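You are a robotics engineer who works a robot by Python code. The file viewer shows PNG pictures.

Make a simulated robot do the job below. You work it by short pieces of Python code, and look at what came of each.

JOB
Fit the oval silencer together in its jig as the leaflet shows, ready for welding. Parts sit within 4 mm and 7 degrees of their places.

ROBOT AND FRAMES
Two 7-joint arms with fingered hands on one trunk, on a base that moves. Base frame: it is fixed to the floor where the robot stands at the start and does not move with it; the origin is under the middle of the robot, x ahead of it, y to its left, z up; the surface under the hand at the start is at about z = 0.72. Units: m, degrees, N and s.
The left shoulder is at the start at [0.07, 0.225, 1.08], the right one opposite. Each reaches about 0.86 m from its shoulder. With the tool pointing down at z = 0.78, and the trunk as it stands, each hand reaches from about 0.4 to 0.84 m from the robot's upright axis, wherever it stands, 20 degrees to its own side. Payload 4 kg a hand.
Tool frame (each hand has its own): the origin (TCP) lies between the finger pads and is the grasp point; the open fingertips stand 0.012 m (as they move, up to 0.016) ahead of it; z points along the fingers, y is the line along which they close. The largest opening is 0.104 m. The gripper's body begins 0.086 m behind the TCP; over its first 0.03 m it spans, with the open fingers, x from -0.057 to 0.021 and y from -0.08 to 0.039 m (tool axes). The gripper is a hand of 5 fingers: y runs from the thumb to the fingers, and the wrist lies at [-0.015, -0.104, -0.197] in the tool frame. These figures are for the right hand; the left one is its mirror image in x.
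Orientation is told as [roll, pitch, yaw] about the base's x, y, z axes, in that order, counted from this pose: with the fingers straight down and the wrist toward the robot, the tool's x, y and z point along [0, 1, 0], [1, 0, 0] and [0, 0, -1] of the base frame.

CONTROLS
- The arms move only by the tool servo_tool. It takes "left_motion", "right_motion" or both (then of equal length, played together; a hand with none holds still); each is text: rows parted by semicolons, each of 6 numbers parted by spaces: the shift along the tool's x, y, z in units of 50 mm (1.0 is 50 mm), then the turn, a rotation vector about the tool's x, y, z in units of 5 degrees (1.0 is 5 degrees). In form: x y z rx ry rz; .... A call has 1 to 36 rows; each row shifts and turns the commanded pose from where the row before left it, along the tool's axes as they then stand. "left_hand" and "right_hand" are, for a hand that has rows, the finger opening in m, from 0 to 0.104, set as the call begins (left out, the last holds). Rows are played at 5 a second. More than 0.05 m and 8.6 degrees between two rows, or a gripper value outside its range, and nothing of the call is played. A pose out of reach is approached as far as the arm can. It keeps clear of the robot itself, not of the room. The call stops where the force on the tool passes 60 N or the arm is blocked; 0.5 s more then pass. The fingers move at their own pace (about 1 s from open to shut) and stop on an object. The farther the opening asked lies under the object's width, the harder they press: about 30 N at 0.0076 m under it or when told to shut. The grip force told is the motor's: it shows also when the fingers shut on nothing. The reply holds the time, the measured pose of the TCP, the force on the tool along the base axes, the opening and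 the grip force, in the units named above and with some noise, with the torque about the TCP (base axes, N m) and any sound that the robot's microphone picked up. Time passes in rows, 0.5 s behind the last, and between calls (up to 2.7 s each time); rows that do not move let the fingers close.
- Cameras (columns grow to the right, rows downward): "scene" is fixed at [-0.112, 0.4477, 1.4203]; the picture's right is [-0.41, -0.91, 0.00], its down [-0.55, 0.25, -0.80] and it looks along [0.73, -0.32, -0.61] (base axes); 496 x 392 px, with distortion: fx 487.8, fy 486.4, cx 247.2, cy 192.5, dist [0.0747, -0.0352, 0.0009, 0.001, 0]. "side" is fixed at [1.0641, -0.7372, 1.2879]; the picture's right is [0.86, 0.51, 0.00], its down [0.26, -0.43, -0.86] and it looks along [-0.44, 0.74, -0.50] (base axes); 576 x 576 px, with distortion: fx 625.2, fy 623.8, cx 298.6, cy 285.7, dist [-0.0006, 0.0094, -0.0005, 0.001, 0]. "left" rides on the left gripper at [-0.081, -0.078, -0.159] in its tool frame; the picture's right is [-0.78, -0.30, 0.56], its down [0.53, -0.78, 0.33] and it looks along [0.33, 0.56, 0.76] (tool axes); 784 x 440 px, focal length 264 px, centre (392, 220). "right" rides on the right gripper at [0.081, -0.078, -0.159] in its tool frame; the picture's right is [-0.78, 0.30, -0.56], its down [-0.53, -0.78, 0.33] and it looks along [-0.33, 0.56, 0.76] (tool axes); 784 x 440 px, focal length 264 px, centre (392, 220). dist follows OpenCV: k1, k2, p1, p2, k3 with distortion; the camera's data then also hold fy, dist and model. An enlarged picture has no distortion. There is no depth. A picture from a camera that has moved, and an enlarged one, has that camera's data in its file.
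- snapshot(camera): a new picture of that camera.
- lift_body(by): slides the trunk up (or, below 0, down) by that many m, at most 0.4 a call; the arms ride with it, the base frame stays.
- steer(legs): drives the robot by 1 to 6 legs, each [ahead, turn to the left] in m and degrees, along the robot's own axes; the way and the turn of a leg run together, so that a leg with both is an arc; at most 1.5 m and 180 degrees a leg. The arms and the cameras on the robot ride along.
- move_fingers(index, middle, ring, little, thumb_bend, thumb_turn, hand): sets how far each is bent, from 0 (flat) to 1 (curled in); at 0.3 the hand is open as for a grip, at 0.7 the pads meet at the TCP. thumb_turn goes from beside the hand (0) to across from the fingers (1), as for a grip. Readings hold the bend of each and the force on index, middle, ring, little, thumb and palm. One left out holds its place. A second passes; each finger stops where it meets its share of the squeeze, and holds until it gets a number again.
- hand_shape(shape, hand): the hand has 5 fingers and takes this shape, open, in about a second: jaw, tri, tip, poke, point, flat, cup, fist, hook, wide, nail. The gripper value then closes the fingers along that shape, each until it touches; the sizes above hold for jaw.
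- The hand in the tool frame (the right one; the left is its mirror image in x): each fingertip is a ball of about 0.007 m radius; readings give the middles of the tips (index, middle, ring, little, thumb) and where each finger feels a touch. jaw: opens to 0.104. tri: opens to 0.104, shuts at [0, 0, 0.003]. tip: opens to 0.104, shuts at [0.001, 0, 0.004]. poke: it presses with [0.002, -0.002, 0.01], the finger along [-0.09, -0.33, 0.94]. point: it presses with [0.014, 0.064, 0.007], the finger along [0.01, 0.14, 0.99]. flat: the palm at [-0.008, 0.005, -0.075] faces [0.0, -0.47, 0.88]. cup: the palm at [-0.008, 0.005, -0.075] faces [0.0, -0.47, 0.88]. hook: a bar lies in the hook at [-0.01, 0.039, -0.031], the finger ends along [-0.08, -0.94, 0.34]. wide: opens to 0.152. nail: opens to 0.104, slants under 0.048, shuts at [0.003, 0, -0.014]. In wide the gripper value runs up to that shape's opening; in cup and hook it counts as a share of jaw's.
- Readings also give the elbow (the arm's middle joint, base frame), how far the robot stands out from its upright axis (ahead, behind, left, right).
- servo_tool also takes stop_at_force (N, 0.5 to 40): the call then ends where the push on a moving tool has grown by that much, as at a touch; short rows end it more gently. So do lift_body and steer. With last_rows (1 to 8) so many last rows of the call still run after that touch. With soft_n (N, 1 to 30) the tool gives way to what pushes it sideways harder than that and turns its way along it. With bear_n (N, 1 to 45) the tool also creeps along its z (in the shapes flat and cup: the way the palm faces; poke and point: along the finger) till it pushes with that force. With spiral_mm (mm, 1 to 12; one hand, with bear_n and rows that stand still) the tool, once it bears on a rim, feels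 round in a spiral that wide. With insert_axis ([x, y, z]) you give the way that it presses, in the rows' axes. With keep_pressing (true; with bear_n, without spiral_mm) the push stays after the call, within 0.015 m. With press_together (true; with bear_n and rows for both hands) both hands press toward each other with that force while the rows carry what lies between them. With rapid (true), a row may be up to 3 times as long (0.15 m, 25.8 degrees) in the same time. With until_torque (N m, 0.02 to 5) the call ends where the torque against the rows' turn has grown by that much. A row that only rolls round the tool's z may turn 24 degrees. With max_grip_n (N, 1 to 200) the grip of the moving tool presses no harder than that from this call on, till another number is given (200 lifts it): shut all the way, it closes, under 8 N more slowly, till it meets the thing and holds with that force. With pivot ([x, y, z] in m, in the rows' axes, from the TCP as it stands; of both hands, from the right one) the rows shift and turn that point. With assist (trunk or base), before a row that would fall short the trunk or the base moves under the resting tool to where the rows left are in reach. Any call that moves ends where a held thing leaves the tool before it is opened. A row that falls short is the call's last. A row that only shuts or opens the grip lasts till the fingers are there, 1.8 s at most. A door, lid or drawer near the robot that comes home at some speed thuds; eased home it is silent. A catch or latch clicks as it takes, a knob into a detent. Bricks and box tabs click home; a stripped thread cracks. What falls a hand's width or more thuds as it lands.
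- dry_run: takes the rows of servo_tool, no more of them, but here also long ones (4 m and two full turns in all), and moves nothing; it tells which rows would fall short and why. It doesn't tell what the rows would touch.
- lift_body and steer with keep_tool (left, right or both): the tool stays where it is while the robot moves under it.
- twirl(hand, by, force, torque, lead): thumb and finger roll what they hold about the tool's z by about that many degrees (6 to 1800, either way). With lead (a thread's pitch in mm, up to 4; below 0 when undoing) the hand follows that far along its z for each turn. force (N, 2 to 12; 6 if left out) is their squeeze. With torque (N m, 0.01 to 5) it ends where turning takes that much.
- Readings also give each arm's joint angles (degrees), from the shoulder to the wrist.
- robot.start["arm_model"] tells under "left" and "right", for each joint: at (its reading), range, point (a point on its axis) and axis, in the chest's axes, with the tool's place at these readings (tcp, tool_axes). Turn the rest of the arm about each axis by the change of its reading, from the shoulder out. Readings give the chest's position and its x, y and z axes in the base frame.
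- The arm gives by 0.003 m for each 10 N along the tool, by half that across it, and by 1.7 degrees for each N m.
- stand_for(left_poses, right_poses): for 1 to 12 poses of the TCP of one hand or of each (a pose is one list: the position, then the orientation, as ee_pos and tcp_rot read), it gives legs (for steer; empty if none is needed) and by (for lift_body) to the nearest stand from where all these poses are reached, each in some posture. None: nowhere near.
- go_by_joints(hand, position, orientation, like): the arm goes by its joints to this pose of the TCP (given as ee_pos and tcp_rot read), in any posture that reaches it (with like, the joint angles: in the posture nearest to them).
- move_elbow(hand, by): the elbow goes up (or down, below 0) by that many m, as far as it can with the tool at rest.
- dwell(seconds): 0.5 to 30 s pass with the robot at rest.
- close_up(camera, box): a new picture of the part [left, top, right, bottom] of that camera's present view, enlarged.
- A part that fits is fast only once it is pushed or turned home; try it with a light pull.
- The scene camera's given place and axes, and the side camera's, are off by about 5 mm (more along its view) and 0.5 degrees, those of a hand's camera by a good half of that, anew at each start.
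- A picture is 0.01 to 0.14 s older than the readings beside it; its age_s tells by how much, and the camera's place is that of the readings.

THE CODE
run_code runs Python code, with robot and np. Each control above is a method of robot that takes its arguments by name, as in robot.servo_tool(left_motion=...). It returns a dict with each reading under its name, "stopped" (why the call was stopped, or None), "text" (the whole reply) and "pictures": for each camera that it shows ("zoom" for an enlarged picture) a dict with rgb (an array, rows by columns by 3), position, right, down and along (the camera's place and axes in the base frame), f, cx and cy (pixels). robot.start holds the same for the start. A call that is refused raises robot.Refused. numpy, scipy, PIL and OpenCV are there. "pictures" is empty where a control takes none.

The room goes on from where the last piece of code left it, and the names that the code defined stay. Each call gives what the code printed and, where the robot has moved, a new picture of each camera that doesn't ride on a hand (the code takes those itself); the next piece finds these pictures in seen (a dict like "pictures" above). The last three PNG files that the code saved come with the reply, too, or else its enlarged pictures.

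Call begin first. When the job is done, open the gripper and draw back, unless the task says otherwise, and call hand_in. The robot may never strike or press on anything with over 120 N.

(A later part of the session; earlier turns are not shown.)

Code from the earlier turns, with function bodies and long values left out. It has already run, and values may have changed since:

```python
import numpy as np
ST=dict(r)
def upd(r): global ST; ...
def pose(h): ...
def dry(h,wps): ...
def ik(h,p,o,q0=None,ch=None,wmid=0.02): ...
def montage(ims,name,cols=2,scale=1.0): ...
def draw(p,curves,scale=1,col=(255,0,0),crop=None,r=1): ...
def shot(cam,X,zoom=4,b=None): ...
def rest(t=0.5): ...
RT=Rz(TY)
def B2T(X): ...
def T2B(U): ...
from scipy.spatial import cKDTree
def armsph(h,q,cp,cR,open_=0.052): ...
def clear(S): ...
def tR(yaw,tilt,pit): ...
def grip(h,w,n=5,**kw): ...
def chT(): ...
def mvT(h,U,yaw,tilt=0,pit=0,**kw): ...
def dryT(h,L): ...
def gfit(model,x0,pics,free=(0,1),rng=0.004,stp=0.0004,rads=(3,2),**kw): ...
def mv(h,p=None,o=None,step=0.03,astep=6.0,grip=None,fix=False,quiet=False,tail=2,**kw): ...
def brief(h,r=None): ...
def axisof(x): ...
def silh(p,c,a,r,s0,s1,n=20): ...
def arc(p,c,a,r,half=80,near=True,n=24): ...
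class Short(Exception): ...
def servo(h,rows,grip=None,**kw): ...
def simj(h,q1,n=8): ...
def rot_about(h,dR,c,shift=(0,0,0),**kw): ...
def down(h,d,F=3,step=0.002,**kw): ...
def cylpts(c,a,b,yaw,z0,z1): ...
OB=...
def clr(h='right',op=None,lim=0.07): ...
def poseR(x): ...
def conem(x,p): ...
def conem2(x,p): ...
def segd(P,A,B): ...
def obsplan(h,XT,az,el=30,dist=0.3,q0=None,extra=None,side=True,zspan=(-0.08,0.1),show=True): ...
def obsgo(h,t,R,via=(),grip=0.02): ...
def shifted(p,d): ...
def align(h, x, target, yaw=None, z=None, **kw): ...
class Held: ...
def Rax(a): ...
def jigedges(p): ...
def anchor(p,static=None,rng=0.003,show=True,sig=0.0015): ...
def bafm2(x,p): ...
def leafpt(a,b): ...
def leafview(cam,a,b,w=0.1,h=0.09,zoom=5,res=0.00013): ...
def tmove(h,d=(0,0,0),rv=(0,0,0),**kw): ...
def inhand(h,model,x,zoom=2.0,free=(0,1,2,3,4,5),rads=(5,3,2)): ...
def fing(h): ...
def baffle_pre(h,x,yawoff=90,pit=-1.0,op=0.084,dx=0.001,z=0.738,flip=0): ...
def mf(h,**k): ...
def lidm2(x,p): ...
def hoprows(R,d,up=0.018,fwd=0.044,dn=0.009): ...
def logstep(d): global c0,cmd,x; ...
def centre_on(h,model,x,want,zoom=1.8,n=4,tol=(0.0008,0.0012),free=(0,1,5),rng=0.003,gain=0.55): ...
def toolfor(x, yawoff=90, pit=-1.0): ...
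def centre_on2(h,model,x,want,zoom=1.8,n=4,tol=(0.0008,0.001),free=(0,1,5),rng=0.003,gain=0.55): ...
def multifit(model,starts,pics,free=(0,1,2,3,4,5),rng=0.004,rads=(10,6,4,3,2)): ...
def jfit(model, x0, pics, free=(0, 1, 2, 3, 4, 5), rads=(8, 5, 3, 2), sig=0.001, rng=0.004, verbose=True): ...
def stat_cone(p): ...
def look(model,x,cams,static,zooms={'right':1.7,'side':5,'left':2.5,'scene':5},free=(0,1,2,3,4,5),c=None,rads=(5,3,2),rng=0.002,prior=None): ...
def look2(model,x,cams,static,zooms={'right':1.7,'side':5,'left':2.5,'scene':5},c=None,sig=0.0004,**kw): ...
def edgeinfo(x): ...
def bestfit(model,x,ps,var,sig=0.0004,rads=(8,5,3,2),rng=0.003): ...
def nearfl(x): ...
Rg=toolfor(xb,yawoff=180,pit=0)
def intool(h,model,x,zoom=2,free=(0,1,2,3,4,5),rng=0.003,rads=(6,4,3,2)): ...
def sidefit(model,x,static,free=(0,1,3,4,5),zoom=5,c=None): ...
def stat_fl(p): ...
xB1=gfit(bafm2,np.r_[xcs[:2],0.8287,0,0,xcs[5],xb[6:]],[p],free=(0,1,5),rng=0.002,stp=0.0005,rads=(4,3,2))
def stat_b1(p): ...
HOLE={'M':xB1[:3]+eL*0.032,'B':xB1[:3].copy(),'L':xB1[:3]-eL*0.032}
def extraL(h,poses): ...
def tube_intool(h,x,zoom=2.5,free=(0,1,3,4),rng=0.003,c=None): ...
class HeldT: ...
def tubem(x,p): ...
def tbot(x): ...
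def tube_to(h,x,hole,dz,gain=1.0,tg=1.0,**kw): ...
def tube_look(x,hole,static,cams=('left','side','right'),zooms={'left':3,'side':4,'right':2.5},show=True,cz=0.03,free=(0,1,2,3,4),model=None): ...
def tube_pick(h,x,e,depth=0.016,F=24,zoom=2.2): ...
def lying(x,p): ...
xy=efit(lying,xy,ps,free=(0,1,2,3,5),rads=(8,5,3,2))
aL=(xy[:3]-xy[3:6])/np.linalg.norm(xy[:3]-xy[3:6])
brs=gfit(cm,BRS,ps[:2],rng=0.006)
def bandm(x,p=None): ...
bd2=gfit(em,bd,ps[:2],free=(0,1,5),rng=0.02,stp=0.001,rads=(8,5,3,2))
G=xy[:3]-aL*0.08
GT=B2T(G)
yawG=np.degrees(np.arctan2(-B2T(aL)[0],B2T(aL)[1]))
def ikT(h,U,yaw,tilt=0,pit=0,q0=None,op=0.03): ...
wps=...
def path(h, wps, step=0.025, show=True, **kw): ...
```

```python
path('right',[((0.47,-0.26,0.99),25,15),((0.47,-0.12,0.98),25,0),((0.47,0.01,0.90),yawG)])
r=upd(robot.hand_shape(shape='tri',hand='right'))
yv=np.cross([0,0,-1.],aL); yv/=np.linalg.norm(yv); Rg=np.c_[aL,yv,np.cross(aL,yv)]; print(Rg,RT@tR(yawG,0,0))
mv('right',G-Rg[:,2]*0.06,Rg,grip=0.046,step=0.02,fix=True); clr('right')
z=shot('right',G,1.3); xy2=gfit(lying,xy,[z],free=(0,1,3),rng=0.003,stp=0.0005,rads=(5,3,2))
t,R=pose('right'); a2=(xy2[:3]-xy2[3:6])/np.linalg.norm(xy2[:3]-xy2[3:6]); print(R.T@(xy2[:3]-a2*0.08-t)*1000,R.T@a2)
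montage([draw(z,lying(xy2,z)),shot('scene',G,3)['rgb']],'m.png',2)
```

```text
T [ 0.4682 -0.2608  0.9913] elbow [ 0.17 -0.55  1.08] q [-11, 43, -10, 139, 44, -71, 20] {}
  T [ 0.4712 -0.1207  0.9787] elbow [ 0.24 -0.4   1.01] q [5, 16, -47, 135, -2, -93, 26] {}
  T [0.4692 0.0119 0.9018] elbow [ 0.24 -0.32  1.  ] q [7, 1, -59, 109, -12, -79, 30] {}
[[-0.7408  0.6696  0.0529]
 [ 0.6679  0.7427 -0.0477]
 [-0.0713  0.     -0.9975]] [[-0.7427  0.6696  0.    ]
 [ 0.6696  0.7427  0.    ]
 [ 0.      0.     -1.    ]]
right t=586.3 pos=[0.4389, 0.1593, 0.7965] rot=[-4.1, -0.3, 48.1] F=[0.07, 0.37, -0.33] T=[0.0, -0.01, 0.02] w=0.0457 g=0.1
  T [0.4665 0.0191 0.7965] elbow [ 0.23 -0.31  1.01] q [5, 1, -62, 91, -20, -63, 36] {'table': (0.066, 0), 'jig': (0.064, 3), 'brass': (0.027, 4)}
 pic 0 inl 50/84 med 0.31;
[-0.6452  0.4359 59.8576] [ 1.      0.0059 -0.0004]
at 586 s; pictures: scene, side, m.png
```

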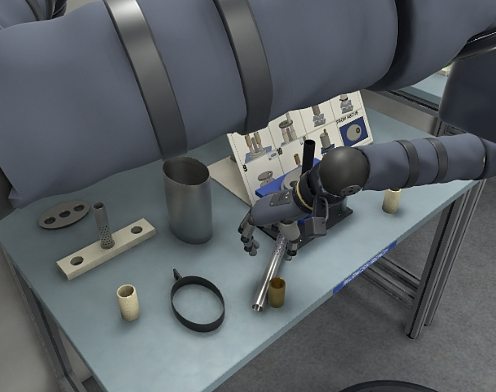

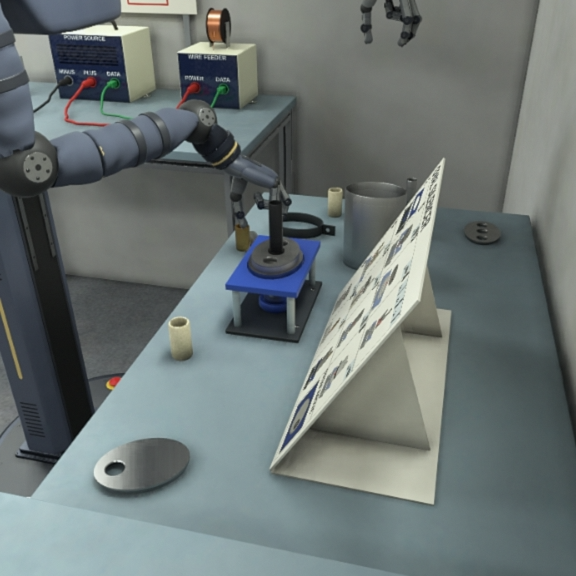

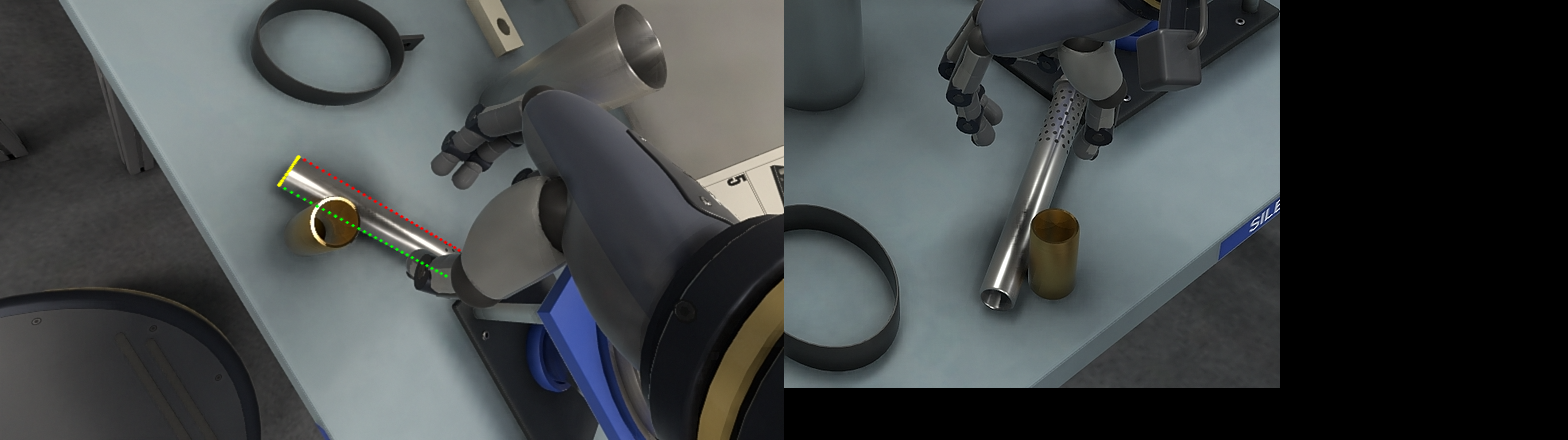

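```python
G=xy2[:3]-a2*0.08
mv('right',G+Rg@np.array([0,0.0008,-0.015]),Rg,step=0.008,stop_at_force=3); clr('right')
mv('right',G+Rg@np.array([0,0.0008,0.0]),Rg,step=0.003,stop_at_force=3); clr('right')
z=shot('right',G,1.3); xy2=gfit(lying,xy2,[z],free=(0,1,3),rng=0.003,stp=0.0005,rads=(5,3,2))
t,R=pose('right'); a2=(xy2[:3]-xy2[3:6])/np.linalg.norm(xy2[:3]-xy2[3:6]); e=R.T@(xy2[:3]-a2*0.08-t); print(e*1000,R.T@a2)
if abs(e[1]+0.0005)>0.0012: tmove('right',np.array([0,(e[1]+0.0005)*0.7,0]))
r=grip('right',0.0,n=7,max_grip_n=14); brief('right',r); fing('right')
montage([shot('right',G,1.3)['rgb'],shot('scene',G,3)['rgb']],'m.png',2)
```

```text
right t=588.7 pos=[0.442, 0.1565, 0.7532] rot=[-4.3, -0.2, 47.6] F=[0.07, 0.08, 0.05] T=[-0.01, 0.02, 0.02] w=0.0457 g=0.0
  T [0.4686 0.0155 0.7532] elbow [ 0.23 -0.3   1.  ] q [5, 0, -62, 82, -22, -56, 40] {'table': (0.021, 0), 'jig': (0.05, 9), 'brass': (0.019, 5)}
right t=590.5 pos=[0.4441, 0.1581, 0.7362] rot=[-4.5, 0.3, 48.0] F=[0.18, -0.05, 0.06] T=[0.02, -0.01, 0.0] w=0.0457 g=0.0
  T [0.4711 0.0164 0.7362] elbow [ 0.24 -0.3   1.  ] q [6, -1, -62, 78, -22, -53, 40] {'table': (0.005, 0), 'jig': (0.048, 9), 'brass': (0.019, 5)}
 pic 0 inl 54/84 med 0.31;
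[-0.1095 -3.264  -0.6782] [ 0.9999  0.0089 -0.0068]
right t=591.2 pos=[0.4429, 0.1559, 0.7369] rot=[-4.2, 0.4, 48.2] F=[0.44, 0.17, 0.3] T=[0.02, -0.01, 0.01] w=0.0457 g=0.1
right t=594.0 pos=[0.4431, 0.1561, 0.7364] rot=[-4.4, 0.3, 48.2] F=[0.11, 0.24, -0.07] T=[0.01, 0.01, 0.02] w=0.0155 g=13.7
  ff [5.4, 7.5, 0.0, 0.0, 12.5, 0.0] bend [0.65, 0.65, 1.0, 1.0, 0.63, 1.0] I[7.9, 13.9, 3.2]/[8.3, 9.5, 2.5] M[-8.4, 12.5, 4.0]/[-8.8, 9.0, 2.2] T[0.2, -17.2, 2.9]/[0.4, -12.0, 0.8]
at 594 s; pictures: scene, side, m.png
```

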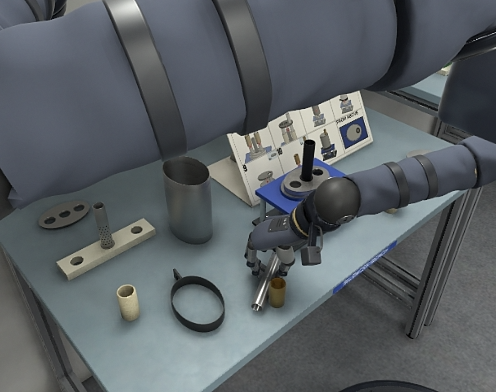

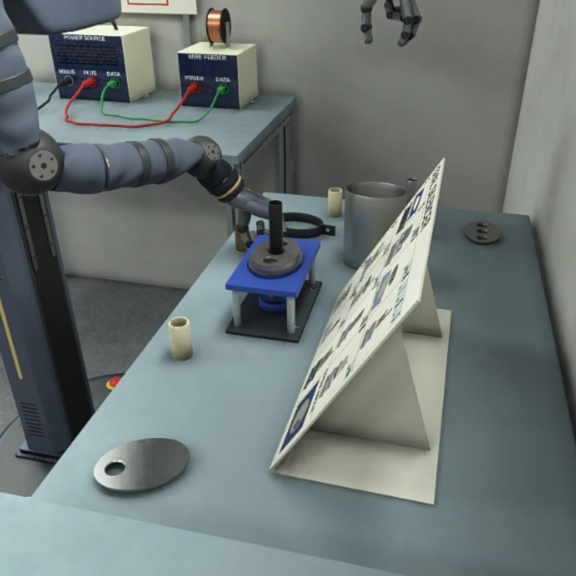

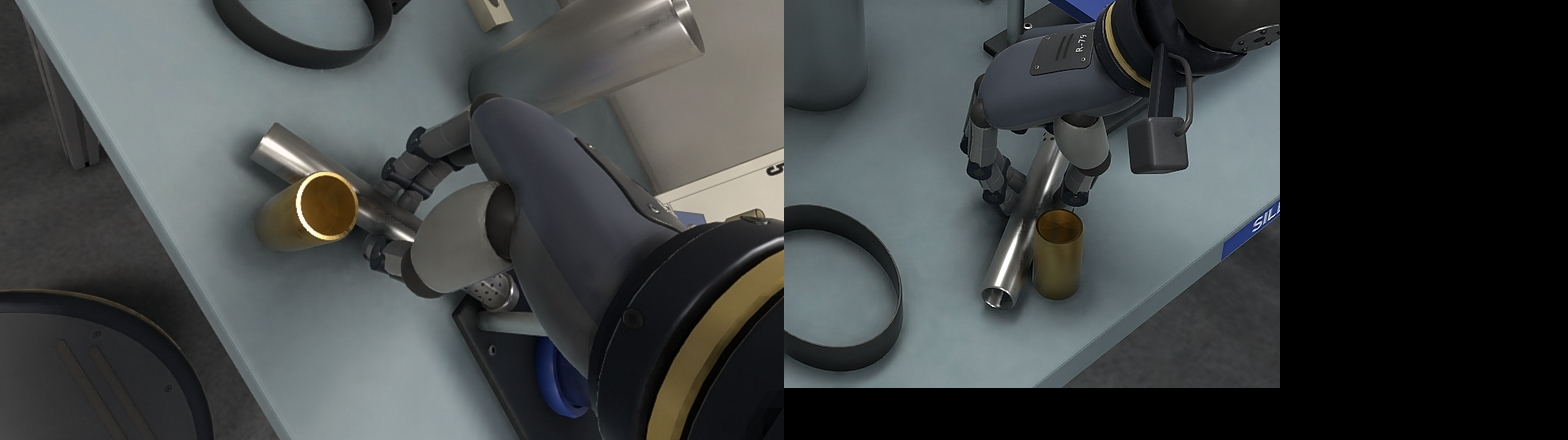

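```python
t,R=pose('right'); up=np.array([0,0,1.]); ah=aL*[1,1,0]; ah/=np.linalg.norm(ah)
mv('right',t+yv*0.005+up*0.006,R,step=0.003,stop_at_force=6); fing('right')
mv('right',t+yv*0.014+up*0.022+ah*0.006,R,step=0.005,stop_at_force=6); fing('right')
mv('right',t+yv*0.022+up*0.03+ah*0.02,R,step=0.005,stop_at_force=6); fing('right')
for k in range(2):
    r=upd(robot.dwell(seconds=3)); brief('right',r); fing('right')
montage([shot('right',pose('right')[0],1.3)['rgb'],shot('scene',G,3)['rgb']],'m.png',2)
```

```text
right t=595.2 pos=[0.4473, 0.1611, 0.7401] rot=[-4.2, 0.3, 48.2] F=[0.25, -0.14, -1.54] T=[0.08, 0.01, -0.01] w=0.0155 g=14.0
  ff [5.3, 7.4, 0.0, 0.0, 12.6, 0.0] bend [0.65, 0.65, 1.0, 1.0, 0.63, 1.0] I[7.9, 13.9, 3.2]/[7.8, 8.9, 1.3] M[-8.4, 12.5, 4.0]/[-8.9, 9.0, 3.5] T[0.2, -17.2, 2.9]/[0.2, -11.5, 1.0]
right t=596.8 pos=[0.4464, 0.1701, 0.761] rot=[-4.3, 0.3, 48.2] F=[-0.07, -0.21, -1.68] T=[-0.02, 0.02, 0.01] w=0.0160 g=13.9
  ff [5.8, 7.5, 0.1, 0.1, 13.0, 0.0] bend [0.66, 0.66, 1.0, 1.0, 0.63, 1.0] I[8.6, 13.0, 3.1]/[8.0, 8.9, 2.2] M[-8.9, 13.0, 4.6]/[-9.2, 8.0, 2.3] T[0.2, -17.2, 2.9]/[0.3, -12.8, 1.1]
right t=598.2 pos=[0.4446, 0.1861, 0.7657] rot=[-4.3, 0.3, 48.1] F=[0.07, 0.04, -1.82] T=[0.02, 0.01, -0.02] w=0.0159 g=13.4
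  ff [5.5, 8.2, 0.0, 0.1, 13.2, 0.0] bend [0.66, 0.66, 1.0, 1.0, 0.63, 1.0] I[8.6, 13.0, 3.1]/[8.2, 8.7, 1.9] M[-8.5, 12.4, 4.2]/[-8.9, 8.2, 3.6] T[0.2, -17.2, 2.9]/[-0.7, -11.5, 1.5]
right t=601.2 pos=[0.4447, 0.1861, 0.7657] rot=[-4.3, 0.3, 48.1] F=[0.19, 0.07, -1.73] T=[0.03, 0.0, 0.01] w=0.0151 g=13.9
  ff [4.5, 9.1, 0.0, 0.0, 13.3, 0.0] bend [0.66, 0.66, 1.0, 1.0, 0.63, 1.0] I[9.2, 12.7, 1.7]/[9.1, 7.7, 1.8] M[-7.7, 12.5, 3.8]/[-8.6, 8.2, 3.2] T[0.2, -17.2, 2.9]/[0.5, -11.3, 0.8]
right t=604.2 pos=[0.4447, 0.1861, 0.7657] rot=[-4.3, 0.3, 48.1] F=[-0.07, 0.05, -1.88] T=[-0.01, -0.01, 0.03] w=0.0158 g=13.8
  ff [4.9, 9.0, 0.0, 0.0, 13.3, 0.1] bend [0.66, 0.66, 1.0, 1.0, 0.63, 1.0] I[8.1, 13.5, 2.5]/[8.7, 9.0, 2.5] M[-9.4, 11.3, 3.3]/[-9.1, 7.2, 1.6] T[0.2, -17.2, 2.9]/[0.5, -12.1, 0.6]
at 604 s; pictures: scene, side, m.png
```

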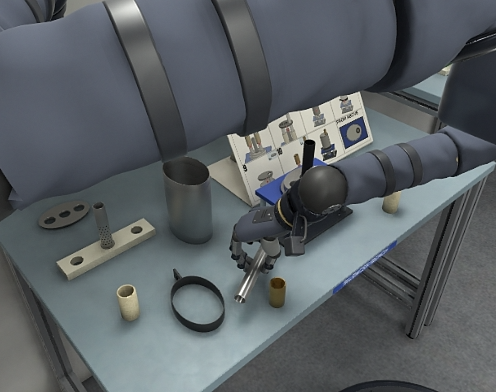

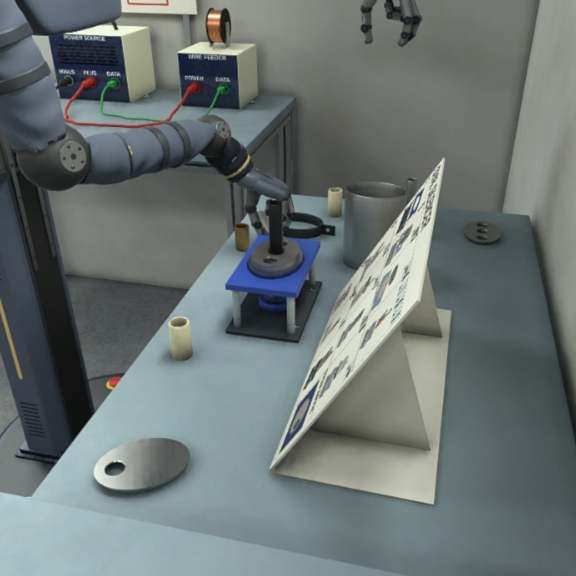

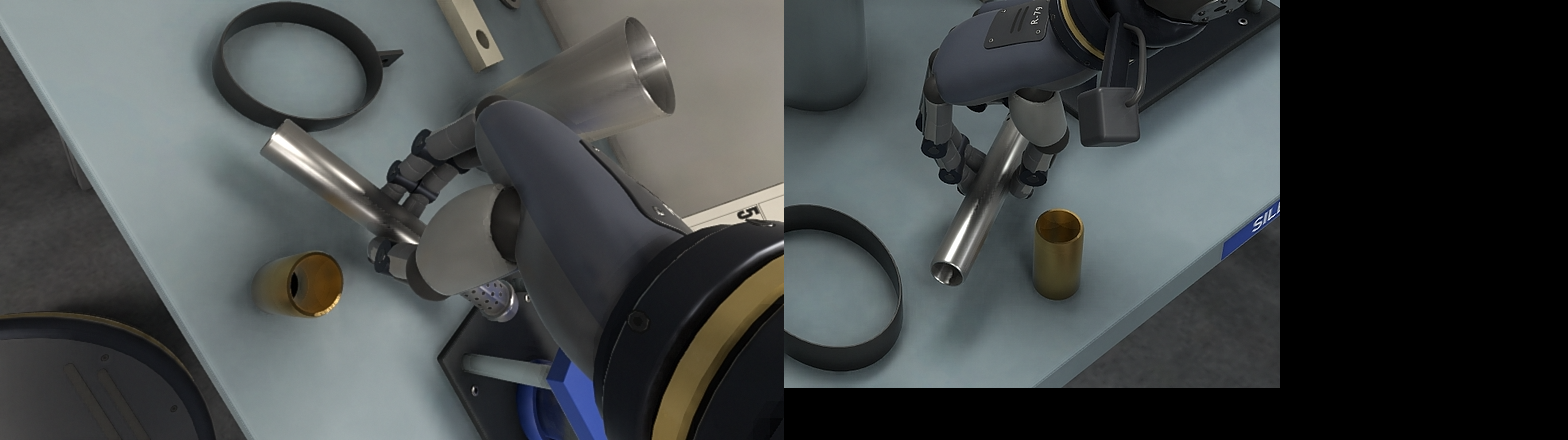

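```python
def lying_intool(h,xy,s=0.08):
    t,R=pose(h); z=shot(h,t,1.3); 
    xx=gfit(lying,xy,[z],free=(0,1,2,3,5),rng=0.003,stp=0.0005,rads=(8,5,3,2),prior=lambda x:[((R.T@(x[:3]+(x[3:6]-x[:3])/np.linalg.norm(x[3:6]-x[:3])*s-t))[2]+0.001)/0.0003])
    a=(xx[:3]-xx[3:6])/np.linalg.norm(xx[:3]-xx[3:6]); print('  ',(R.T@(xx[:3]-a*s-t)*1000).round(1),(R.T@a).round(3)); return R.T@(xx[:3]-t),R.T@a
def xy_from(h,c,a):
    t,R=pose(h); return np.r_[t+R@c,t+R@(c-a*0.184),0.184]
cT,aT=lying_intool('right',xy_from('right',np.array([0.08,-0.002,-0.001]),np.array([1.,0,0])))
W=[((0.48,0.045,0.86),yawG,0),((0.48,0.04,0.93),20,25),((0.48,0.03,0.98),10,55),((0.48,0.0,1.0),0,88),((0.48,-0.19,1.0),0,88),((0.5465,-0.19,0.96),0,88),((0.5465,-0.19,0.92),0,88)]
dryT('right',W)
for w in W[:4]:
    path('right',[w],step=0.015,astep=4); fing('right'); cT,aT=lying_intool('right',xy_from('right',cT,aT))
montage([shot('right',pose('right')[0],1.3)['rgb'],shot('scene',pose('right')[0],2)['rgb']],'m.png',2)
```

```text
pic 0 inl 50/84 med 0.27;
   [-0.8 -2.  -1.1] [ 0.997  0.066 -0.042]
every row is in reach
  T [0.4792 0.045  0.8601] elbow [ 0.28 -0.3   1.01] q [14, 0, -66, 97, -10, -73, 39] {}
  ff [4.3, 9.2, 0.0, 0.0, 13.3, 0.0] bend [0.66, 0.66, 1.0, 1.0, 0.63, 1.0] I[9.2, 13.2, 2.5]/[8.6, 7.5, 2.3] M[-9.4, 11.3, 3.3]/[-8.6, 8.3, 1.9] T[0.2, -17.2, 2.9]/[0.4, -11.9, 1.1]
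 pic 0 inl 54/84 med 0.19;
   [ 0.9 -2.5 -6.2] [ 0.998  0.054 -0.03 ]
  T [0.4799 0.0374 0.9303] elbow [ 0.25 -0.33  1.01] q [8, 5, -54, 111, 4, -69, 46] {}
  ff [4.3, 9.1, 0.0, 0.0, 13.1, 0.0] bend [0.66, 0.66, 1.0, 1.0, 0.63, 1.0] I[9.2, 13.2, 2.5]/[9.0, 7.6, 1.8] M[-9.4, 11.3, 3.3]/[-9.2, 8.3, 1.9] T[0.2, -17.2, 2.9]/[-0.1, -12.1, 1.5]
 pic 0 inl 41/84 med 0.33;
   [ 2.3 -0.1 -1.1] [ 0.998  0.044 -0.047]
  T [0.4804 0.033  0.9797] elbow [ 0.21 -0.38  1.01] q [1, 13, -46, 117, 19, -45, 58] {}
  ff [4.4, 8.6, 0.0, 0.0, 12.7, 0.1] bend [0.66, 0.67, 1.0, 1.0, 0.63, 1.0] I[9.2, 13.2, 2.5]/[8.8, 9.1, 1.7] M[-9.4, 11.3, 3.3]/[-8.7, 7.7, 2.4] T[1.3, -17.1, 2.9]/[-0.2, -13.8, 0.7]
 pic 0 inl 48/84 med 0.38;
   [-1.1 -1.1 -1. ] [ 0.997  0.053 -0.055]
  T [0.4803 0.0007 0.9993] elbow [ 0.19 -0.44  1.02] q [-4, 24, -50, 109, 40, 0, 61] {'tubeB': (0.069, 11)}
  ff [4.4, 8.7, 0.0, 0.1, 12.7, 0.0] bend [0.66, 0.67, 1.0, 1.0, 0.63, 1.0] I[9.2, 13.2, 2.5]/[8.9, 8.3, 1.9] M[-9.4, 11.3, 3.3]/[-8.6, 6.7, 2.0] T[1.3, -17.1, 2.9]/[0.0, -12.4, 0.7]
 pic 0 inl 41/84 med 0.31;
   [-0.9 -1.4 -1. ] [ 0.997  0.077 -0.002]
at 613 s; pictures: scene, side, m.png
```

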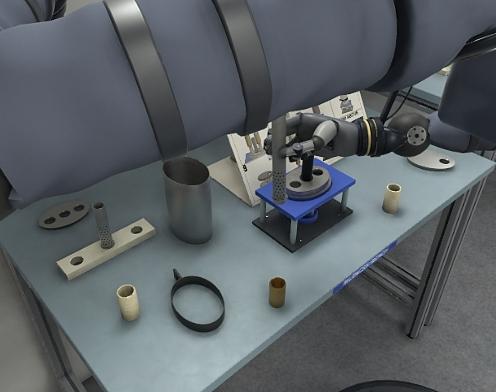

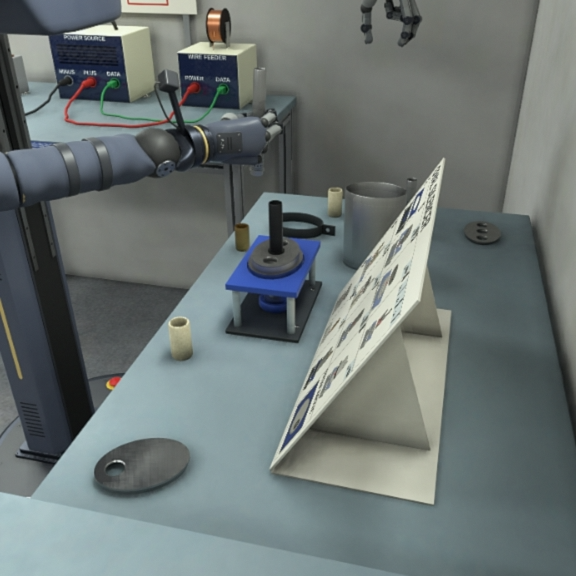

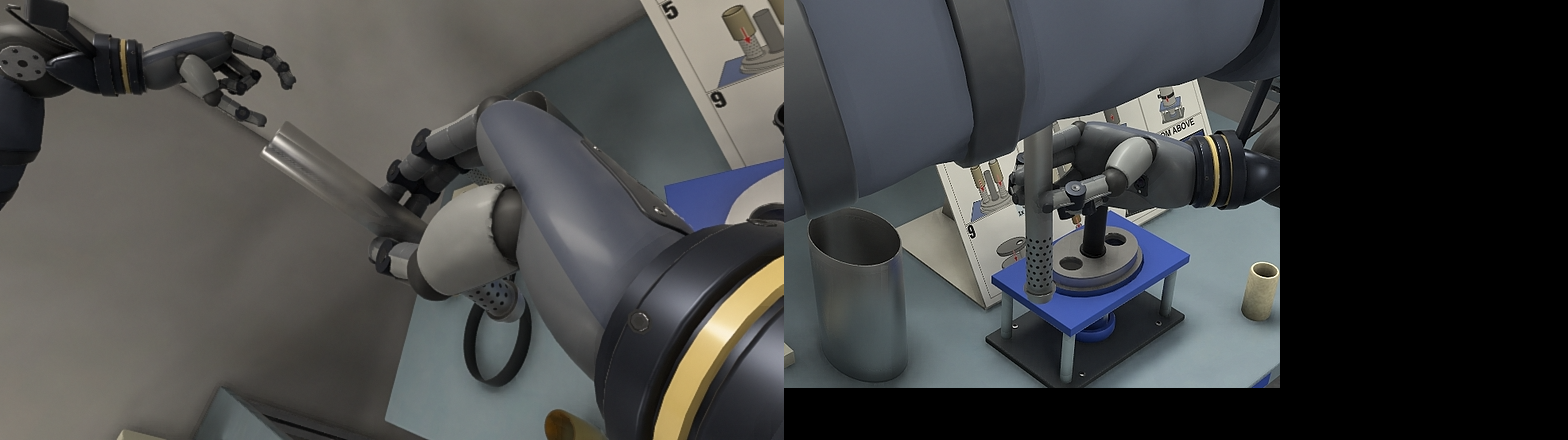

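```python
path('right',[((0.48,-0.19,1.0),3,88),((0.5465,-0.195,0.98),3,88)],step=0.015); fing('right')
for az,el in [(-45,25),(-70,25),(-20,25)]:
    q,t,R=obsplan('left',B2T(HOLE['L'])+[0,0,0.04],az,el,0.28,side=False)
```

```text
T [ 0.4805 -0.1925  0.9988] elbow [ 0.23 -0.6   1.16] q [12, 62, -68, 111, 39, 29, 87] {}
  T [ 0.5472 -0.195   0.9817] elbow [ 0.27 -0.59  1.14] q [22, 56, -72, 99, 34, 30, 97] {'tubeB': (0.055, 1)}
  ff [4.9, 8.8, 0.0, 0.0, 13.5, 0.0] bend [0.66, 0.67, 1.0, 1.0, 0.63, 1.0] I[9.2, 13.2, 2.5]/[9.1, 9.5, 2.2] M[-9.4, 11.3, 3.3]/[-9.0, 7.4, 1.6] T[0.1, -17.3, 3.0]/[0.2, -12.3, 0.9]
obs [ 23.  43. -73. 126. -29. -25.   6.] cost 0.08 tcp [ 0.534 -0.113  1.005] [ 61. -17. -98.] az -45 el 25 d 0.28 px [546. 193.] elbow [0.3  0.34 1.1 ]
obs [ -8.  32. -28.  99.  67. -25.   9.] cost 0.13 tcp [ 0.529 -0.011  0.839] [-49.  -2.  -4.] az -69 el 26 d 0.30 px [566. 192.] elbow [0.17 0.29 1.04]
obs [  27.   35. -104.  116.  -60.  -83.  105.] cost 0.16 tcp [ 0.488 -0.056  0.91 ] [ -4. -41.  -9.] az -21 el 25 d 0.27 px [543. 194.] elbow [0.32 0.3  1.08]
at 618 s; pictures: scene, side
```

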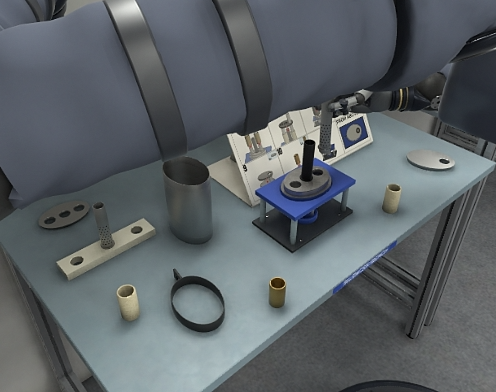

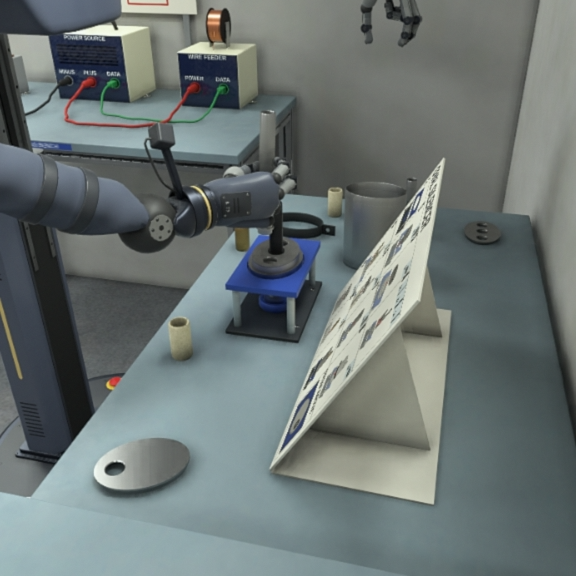

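```python
def mktube(x0,gap=None,bottom=True):
    # gap: (s0,s1) below the top that the hand hides
    def m(x,p):
        a=axisof(x); c=x[:3]; a0=axisof(x0); c0=x0[:3]; d=p['position']-(c0-a0*x0[7]); el=d@a0/np.linalg.norm(d)
        segs=[(-x[7]+0.006,-0.003)] if gap is None else [(-x[7]+0.006,-gap[1]),(-gap[0],-0.003)]
        out=[]
        for s0,s1 in segs:
            if s1-s0>0.004: out+=silh(p,c,a,x[5],s0,s1,18)
        if (p['position']-c0)@a0>0.02: out.append(arc(p,c,a,x[5],85,near=False))
        out.append(arc(p,c-a*(x[7]+0.002),a,x[8],95))
        if bottom and el<0.72:
            out+=silh(p,c,a,x[5]-0.0005,-x[9]+0.0015,-x[7]-0.006,5); out.append(arc(p,c-a*x[9],a,x[5]-0.0004,65))
        return out
    return m
def xfrom(h,cT,aT,x0):
    t,R=pose(h); x=x0.copy(); x[:3]=t+R@cT; a=R@aT; x[3]=np.degrees(np.arctan2(a[0],a[2])); x[4]=np.degrees(np.arctan2(a[1],a[2])); return x
tL=np.r_[0,0,0,0,0,0.0107,0.0094,0.0789+0.092,0.0134,0.0918+0.092]
x=xfrom('right',cT,aT,tL); print(x,B2T(tbot(x)-HOLE['L'])*1000)
c=HOLE['L']+[0,0,0.06]
ps=[anchor(shot('scene',c,4),stat_b1),anchor(shot('side',c+[0,0,0.05],2.8),stat_b1),anchor(shot('right',pose('right')[0],1.3),stat_b1)]
m=mktube(x,(0.06,0.10))
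xx=gfit(m,x,ps,free=(0,1,2,3,4),rng=0.005,stp=0.0005,rads=(10,6,4,3,2)); print(xx,B2T(tbot(xx)-HOLE['L'])*1000,np.degrees(B2T(axisof(xx))[:2]))
montage([draw(p,m(xx,p)+bafm2(xB1,p)) for p in ps],'m.png',2)
```

```text
[ 0.584  -0.0172  1.0606  3.2056  3.3111  0.0107  0.0094  0.1709  0.0134  0.1838] [-8.0203 -9.6516 48.6583]
 pic 0 inl 200/408 med 0.38;
   anchor scene [-1.45  0.44  1.41]
 pic 0 inl 179/408 med 0.58;
   anchor side [ 3.48 -6.13  3.77]
 pic 0 inl 150/383 med 0.39;
   anchor right [ 0.49 -1.59 -1.22]
 pic 0 inl 61/154 med 0.51; pic 1 inl 71/154 med 0.44; pic 2 inl 71/130 med 0.29;
[ 0.584  -0.0202  1.0636  2.8644  1.3453  0.0107  0.0094  0.1709  0.0134  0.1838] [-5.9548 -6.8311 51.4297] [3.1347 0.4151]
at 618 s; pictures: m.png
```

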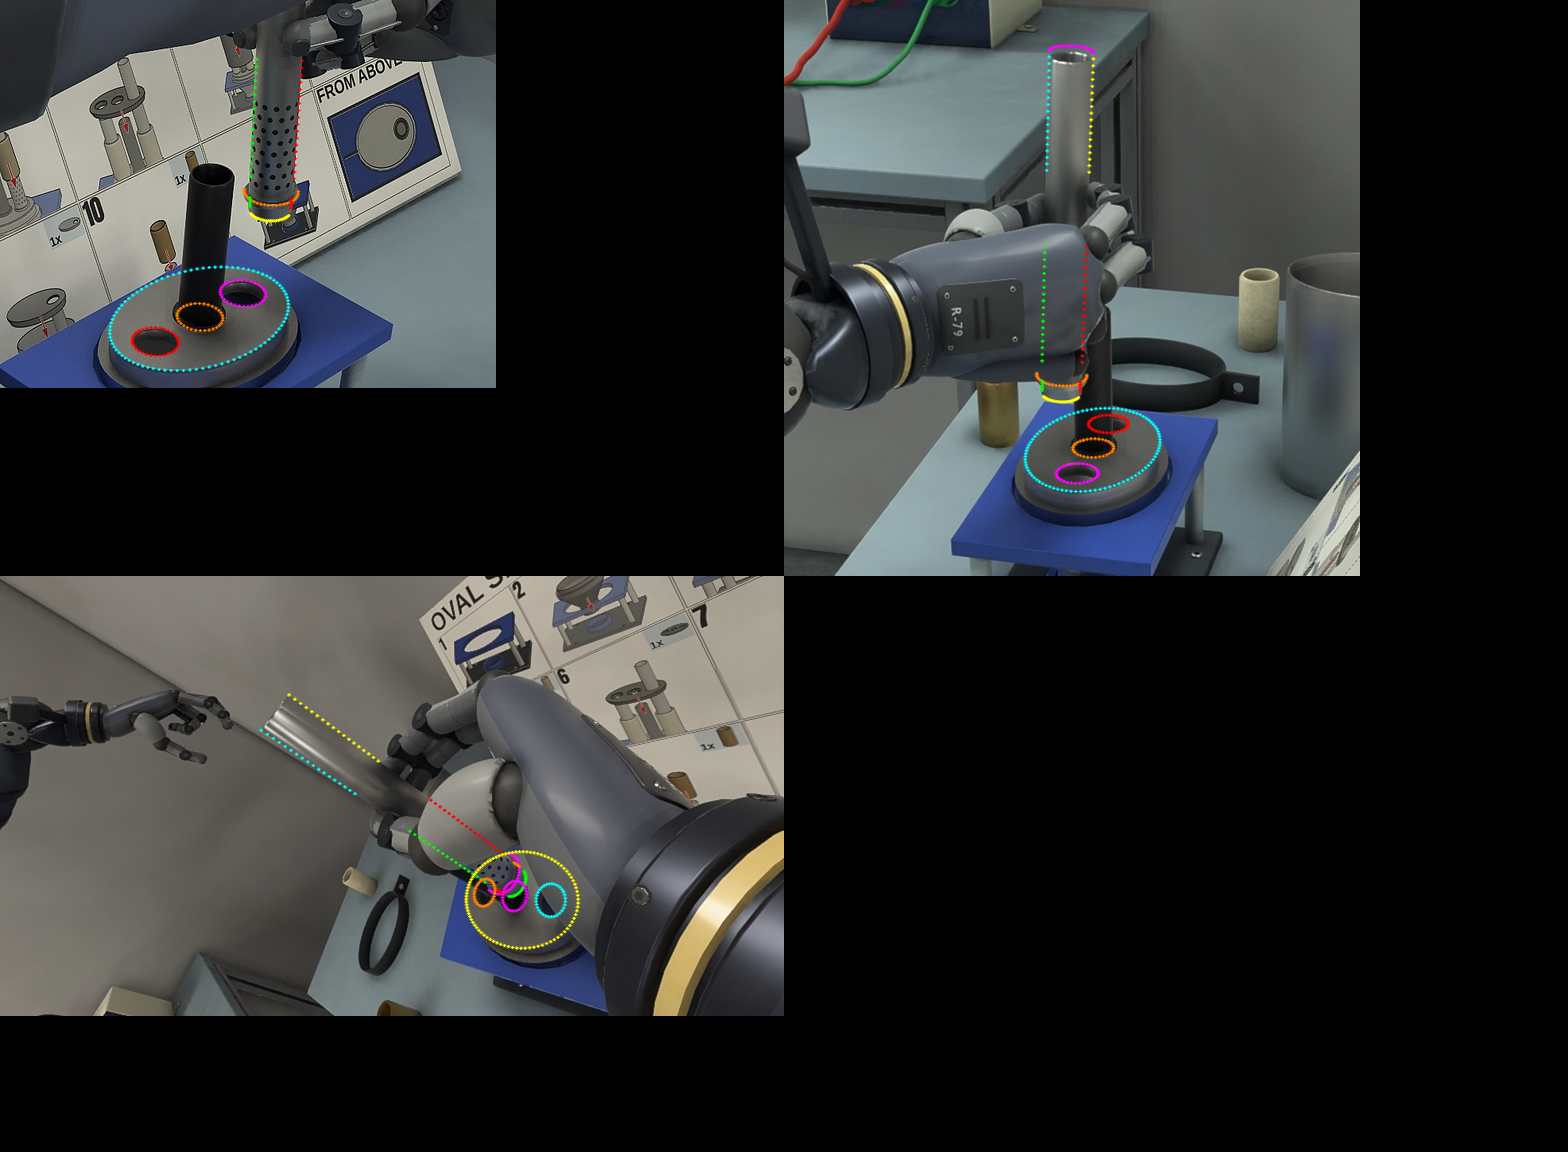

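```python
def tlook(x,hole,static,cams,gap=None,bottom=True,free=(0,1,2,3,4),zooms={'scene':4.5,'side':3.0,'right':1.3,'left':2.5},cz={'scene':0.035,'side':0.085,'left':0.04,'right':0.1}):
    ps=[anchor(shot(cam,hole+[0,0,cz[cam]],zooms[cam]),static,show=False) for cam in cams]
    m=mktube(x,gap,bottom); xx=gfit(m,x,ps,free=free,rng=0.003,stp=0.0005,rads=(8,5,3,2))
    print('  bottom',(B2T(tbot(xx)-hole)*1000).round(2),'lean',np.degrees(B2T(axisof(xx))[:2]).round(2),'top z %.4f'%xx[2]); return xx,ps,m
xx[7]=0.169; xx[9]=0.182; xx[:3]-=axisof(xx)*0.0018
H=HeldT('right',xx); tube_to('right',xx,HOLE['L'],0.015,step=0.008,astep=2); clr('right')
xx,ps,m=tlook(H.now(),HOLE['L'],stat_b1,('scene','side','right'),(0.06,0.10)); H=HeldT('right',xx)
tube_to('right',xx,HOLE['L'],0.004,gain=0.8,tg=0.8,step=0.003); fing('right')
xx,ps,m=tlook(H.now(),HOLE['L'],stat_b1,('scene','side','right'),(0.06,0.10)); H=HeldT('right',xx)
montage([draw(p,m(xx,p)) for p in ps],'m.png',2)
```

```text
right t=619.1 pos=[0.5779, -0.0128, 0.9454] rot=[88.4, -3.3, 20.1] F=[0.47, -0.09, -1.85] T=[0.01, 0.03, 0.03] w=0.0158 g=13.7
  T [ 0.547  -0.1869  0.9454] elbow [ 0.28 -0.56  1.12] q [21, 50, -73, 90, 32, 37, 96] {'tubeB': (0.022, 1), 'cone': (0.07, 3)}
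 pic 0 inl 64/154 med 0.47; pic 1 inl 76/154 med 0.41; pic 2 inl 76/130 med 0.32;
  bottom [-2.83 -0.49 14.92] lean [1.14 0.64] top z 1.0256
right t=620.4 pos=[0.5794, -0.0142, 0.9336] rot=[88.6, -4.2, 20.2] F=[-0.1, -0.32, -1.48] T=[0.01, -0.01, -0.03] w=0.0156 g=13.8
  ff [4.5, 8.6, 0.1, 0.0, 13.0, 0.0] bend [0.66, 0.67, 1.0, 1.0, 0.63, 1.0] I[7.6, 12.8, 3.5]/[7.8, 9.5, 1.8] M[-9.4, 11.3, 3.3]/[-8.5, 8.0, 2.2] T[0.1, -17.3, 3.0]/[-1.5, -12.1, 1.3]
 pic 0 inl 55/154 med 0.34; pic 1 inl 82/154 med 0.41; pic 2 inl 67/130 med 0.40;
  bottom [ 2.   -0.63  3.09] lean [-1.16 -0.11] top z 1.0138
at 620 s; pictures: scene, side, m.png
```

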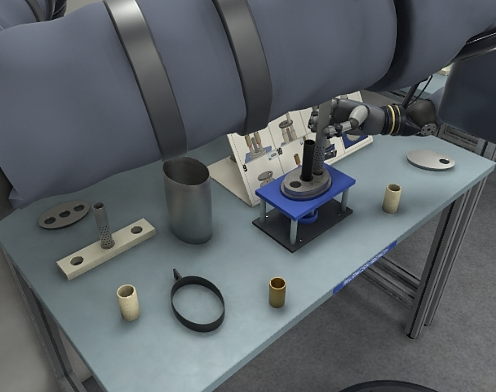

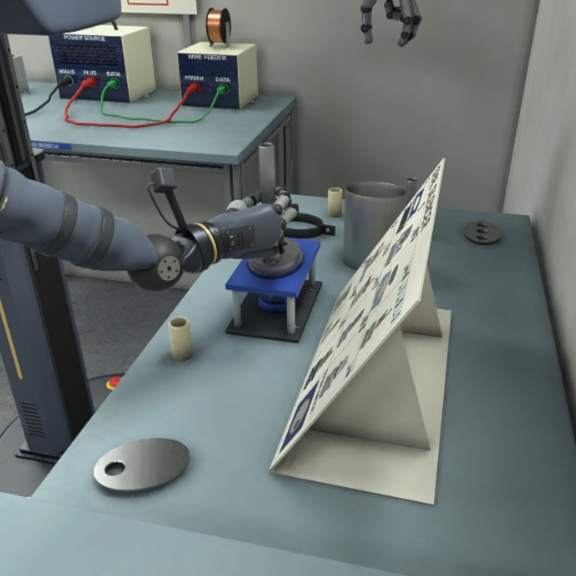

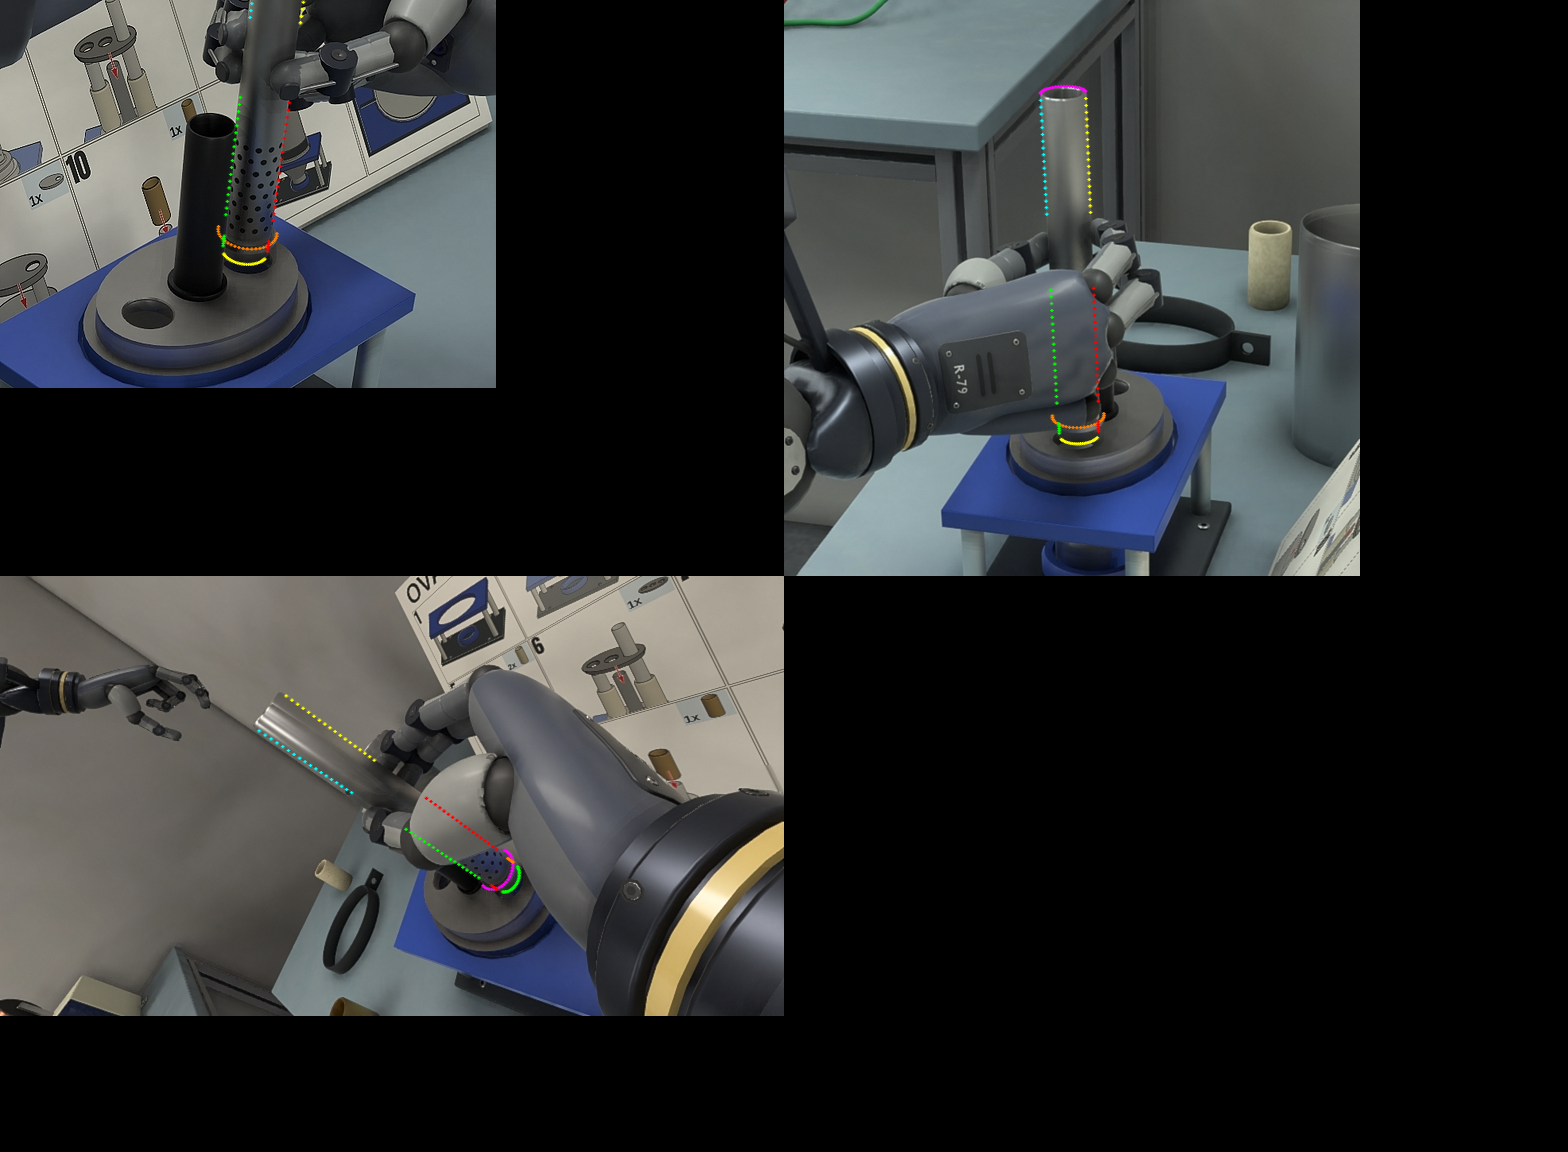

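```python
for k in range(4):
    e=B2T(tbot(xx)-HOLE['L'])
    if np.hypot(e[0],e[1])<0.0008: break
    tube_to('right',xx,HOLE['L'],0.003,gain=0.6,tg=0.4,step=0.003,quiet=True)
    xx,ps,m=tlook(H.now(),HOLE['L'],stat_b1,('scene','side','right'),(0.06,0.10)); H=HeldT('right',xx)
e=B2T(tbot(xx)-HOLE['L'])
if np.hypot(e[0],e[1])<0.0011:
    r=down('right',0.014,F=4,step=0.0012); fing('right')
    x=H.now(); print(B2T(tbot(x)-HOLE['L'])*1000)
    xx,ps,m=tlook(x,HOLE['L'],stat_b1,('scene','side','right'),(0.06,0.10),bottom=False); H=HeldT('right',xx)
montage([p['rgb'] for p in ps[:2]],'m.png',2)
```

```text
pic 0 inl 60/154 med 0.39; pic 1 inl 84/154 med 0.47; pic 2 inl 74/130 med 0.23;
  bottom [0.86 0.74 3.58] lean [-0.76 -0.27] top z 1.0143
 pic 0 inl 69/154 med 0.44; pic 1 inl 75/154 med 0.43; pic 2 inl 70/130 med 0.16;
  bottom [ 0.01 -0.21  2.88] lean [-0.53  0.16] top z 1.0136
right t=625.1 pos=[0.5782, -0.0135, 0.9221] rot=[88.7, -3.6, 20.0] F=[-0.1, -0.8, 1.7] T=[0.0, -0.03, -0.03] w=0.0154 g=13.7 STOPPED: stopped in row 12 (right hand): the force on the tool changed by as much as was asked; the commanded pose now lies on the row's line, as far along as the tool got | stopped in row 12 (right hand): the force on the tool changed by as much as was asked; the commanded pose now lies on the row's line, as far along as the tool got
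  ff [4.7, 8.2, 0.0, 0.0, 12.7, 0.0] bend [0.66, 0.67, 1.0, 1.0, 0.63, 1.0] I[7.6, 12.8, 3.5]/[8.4, 9.0, 1.4] M[-9.4, 11.3, 3.3]/[-8.6, 7.9, 2.6] T[0.1, -17.3, 3.0]/[0.0, -12.2, 1.4]
[ 1.5808  1.868  -9.1151]
 pic 0 inl 51/120 med 0.34; pic 1 inl 58/120 med 0.55; pic 2 inl 28/96 med 0.48;
  bottom [ 0.38 -0.56 -8.83] lean [-0.47  0.64] top z 1.0018
at 625 s; pictures: scene, side, m.png
```

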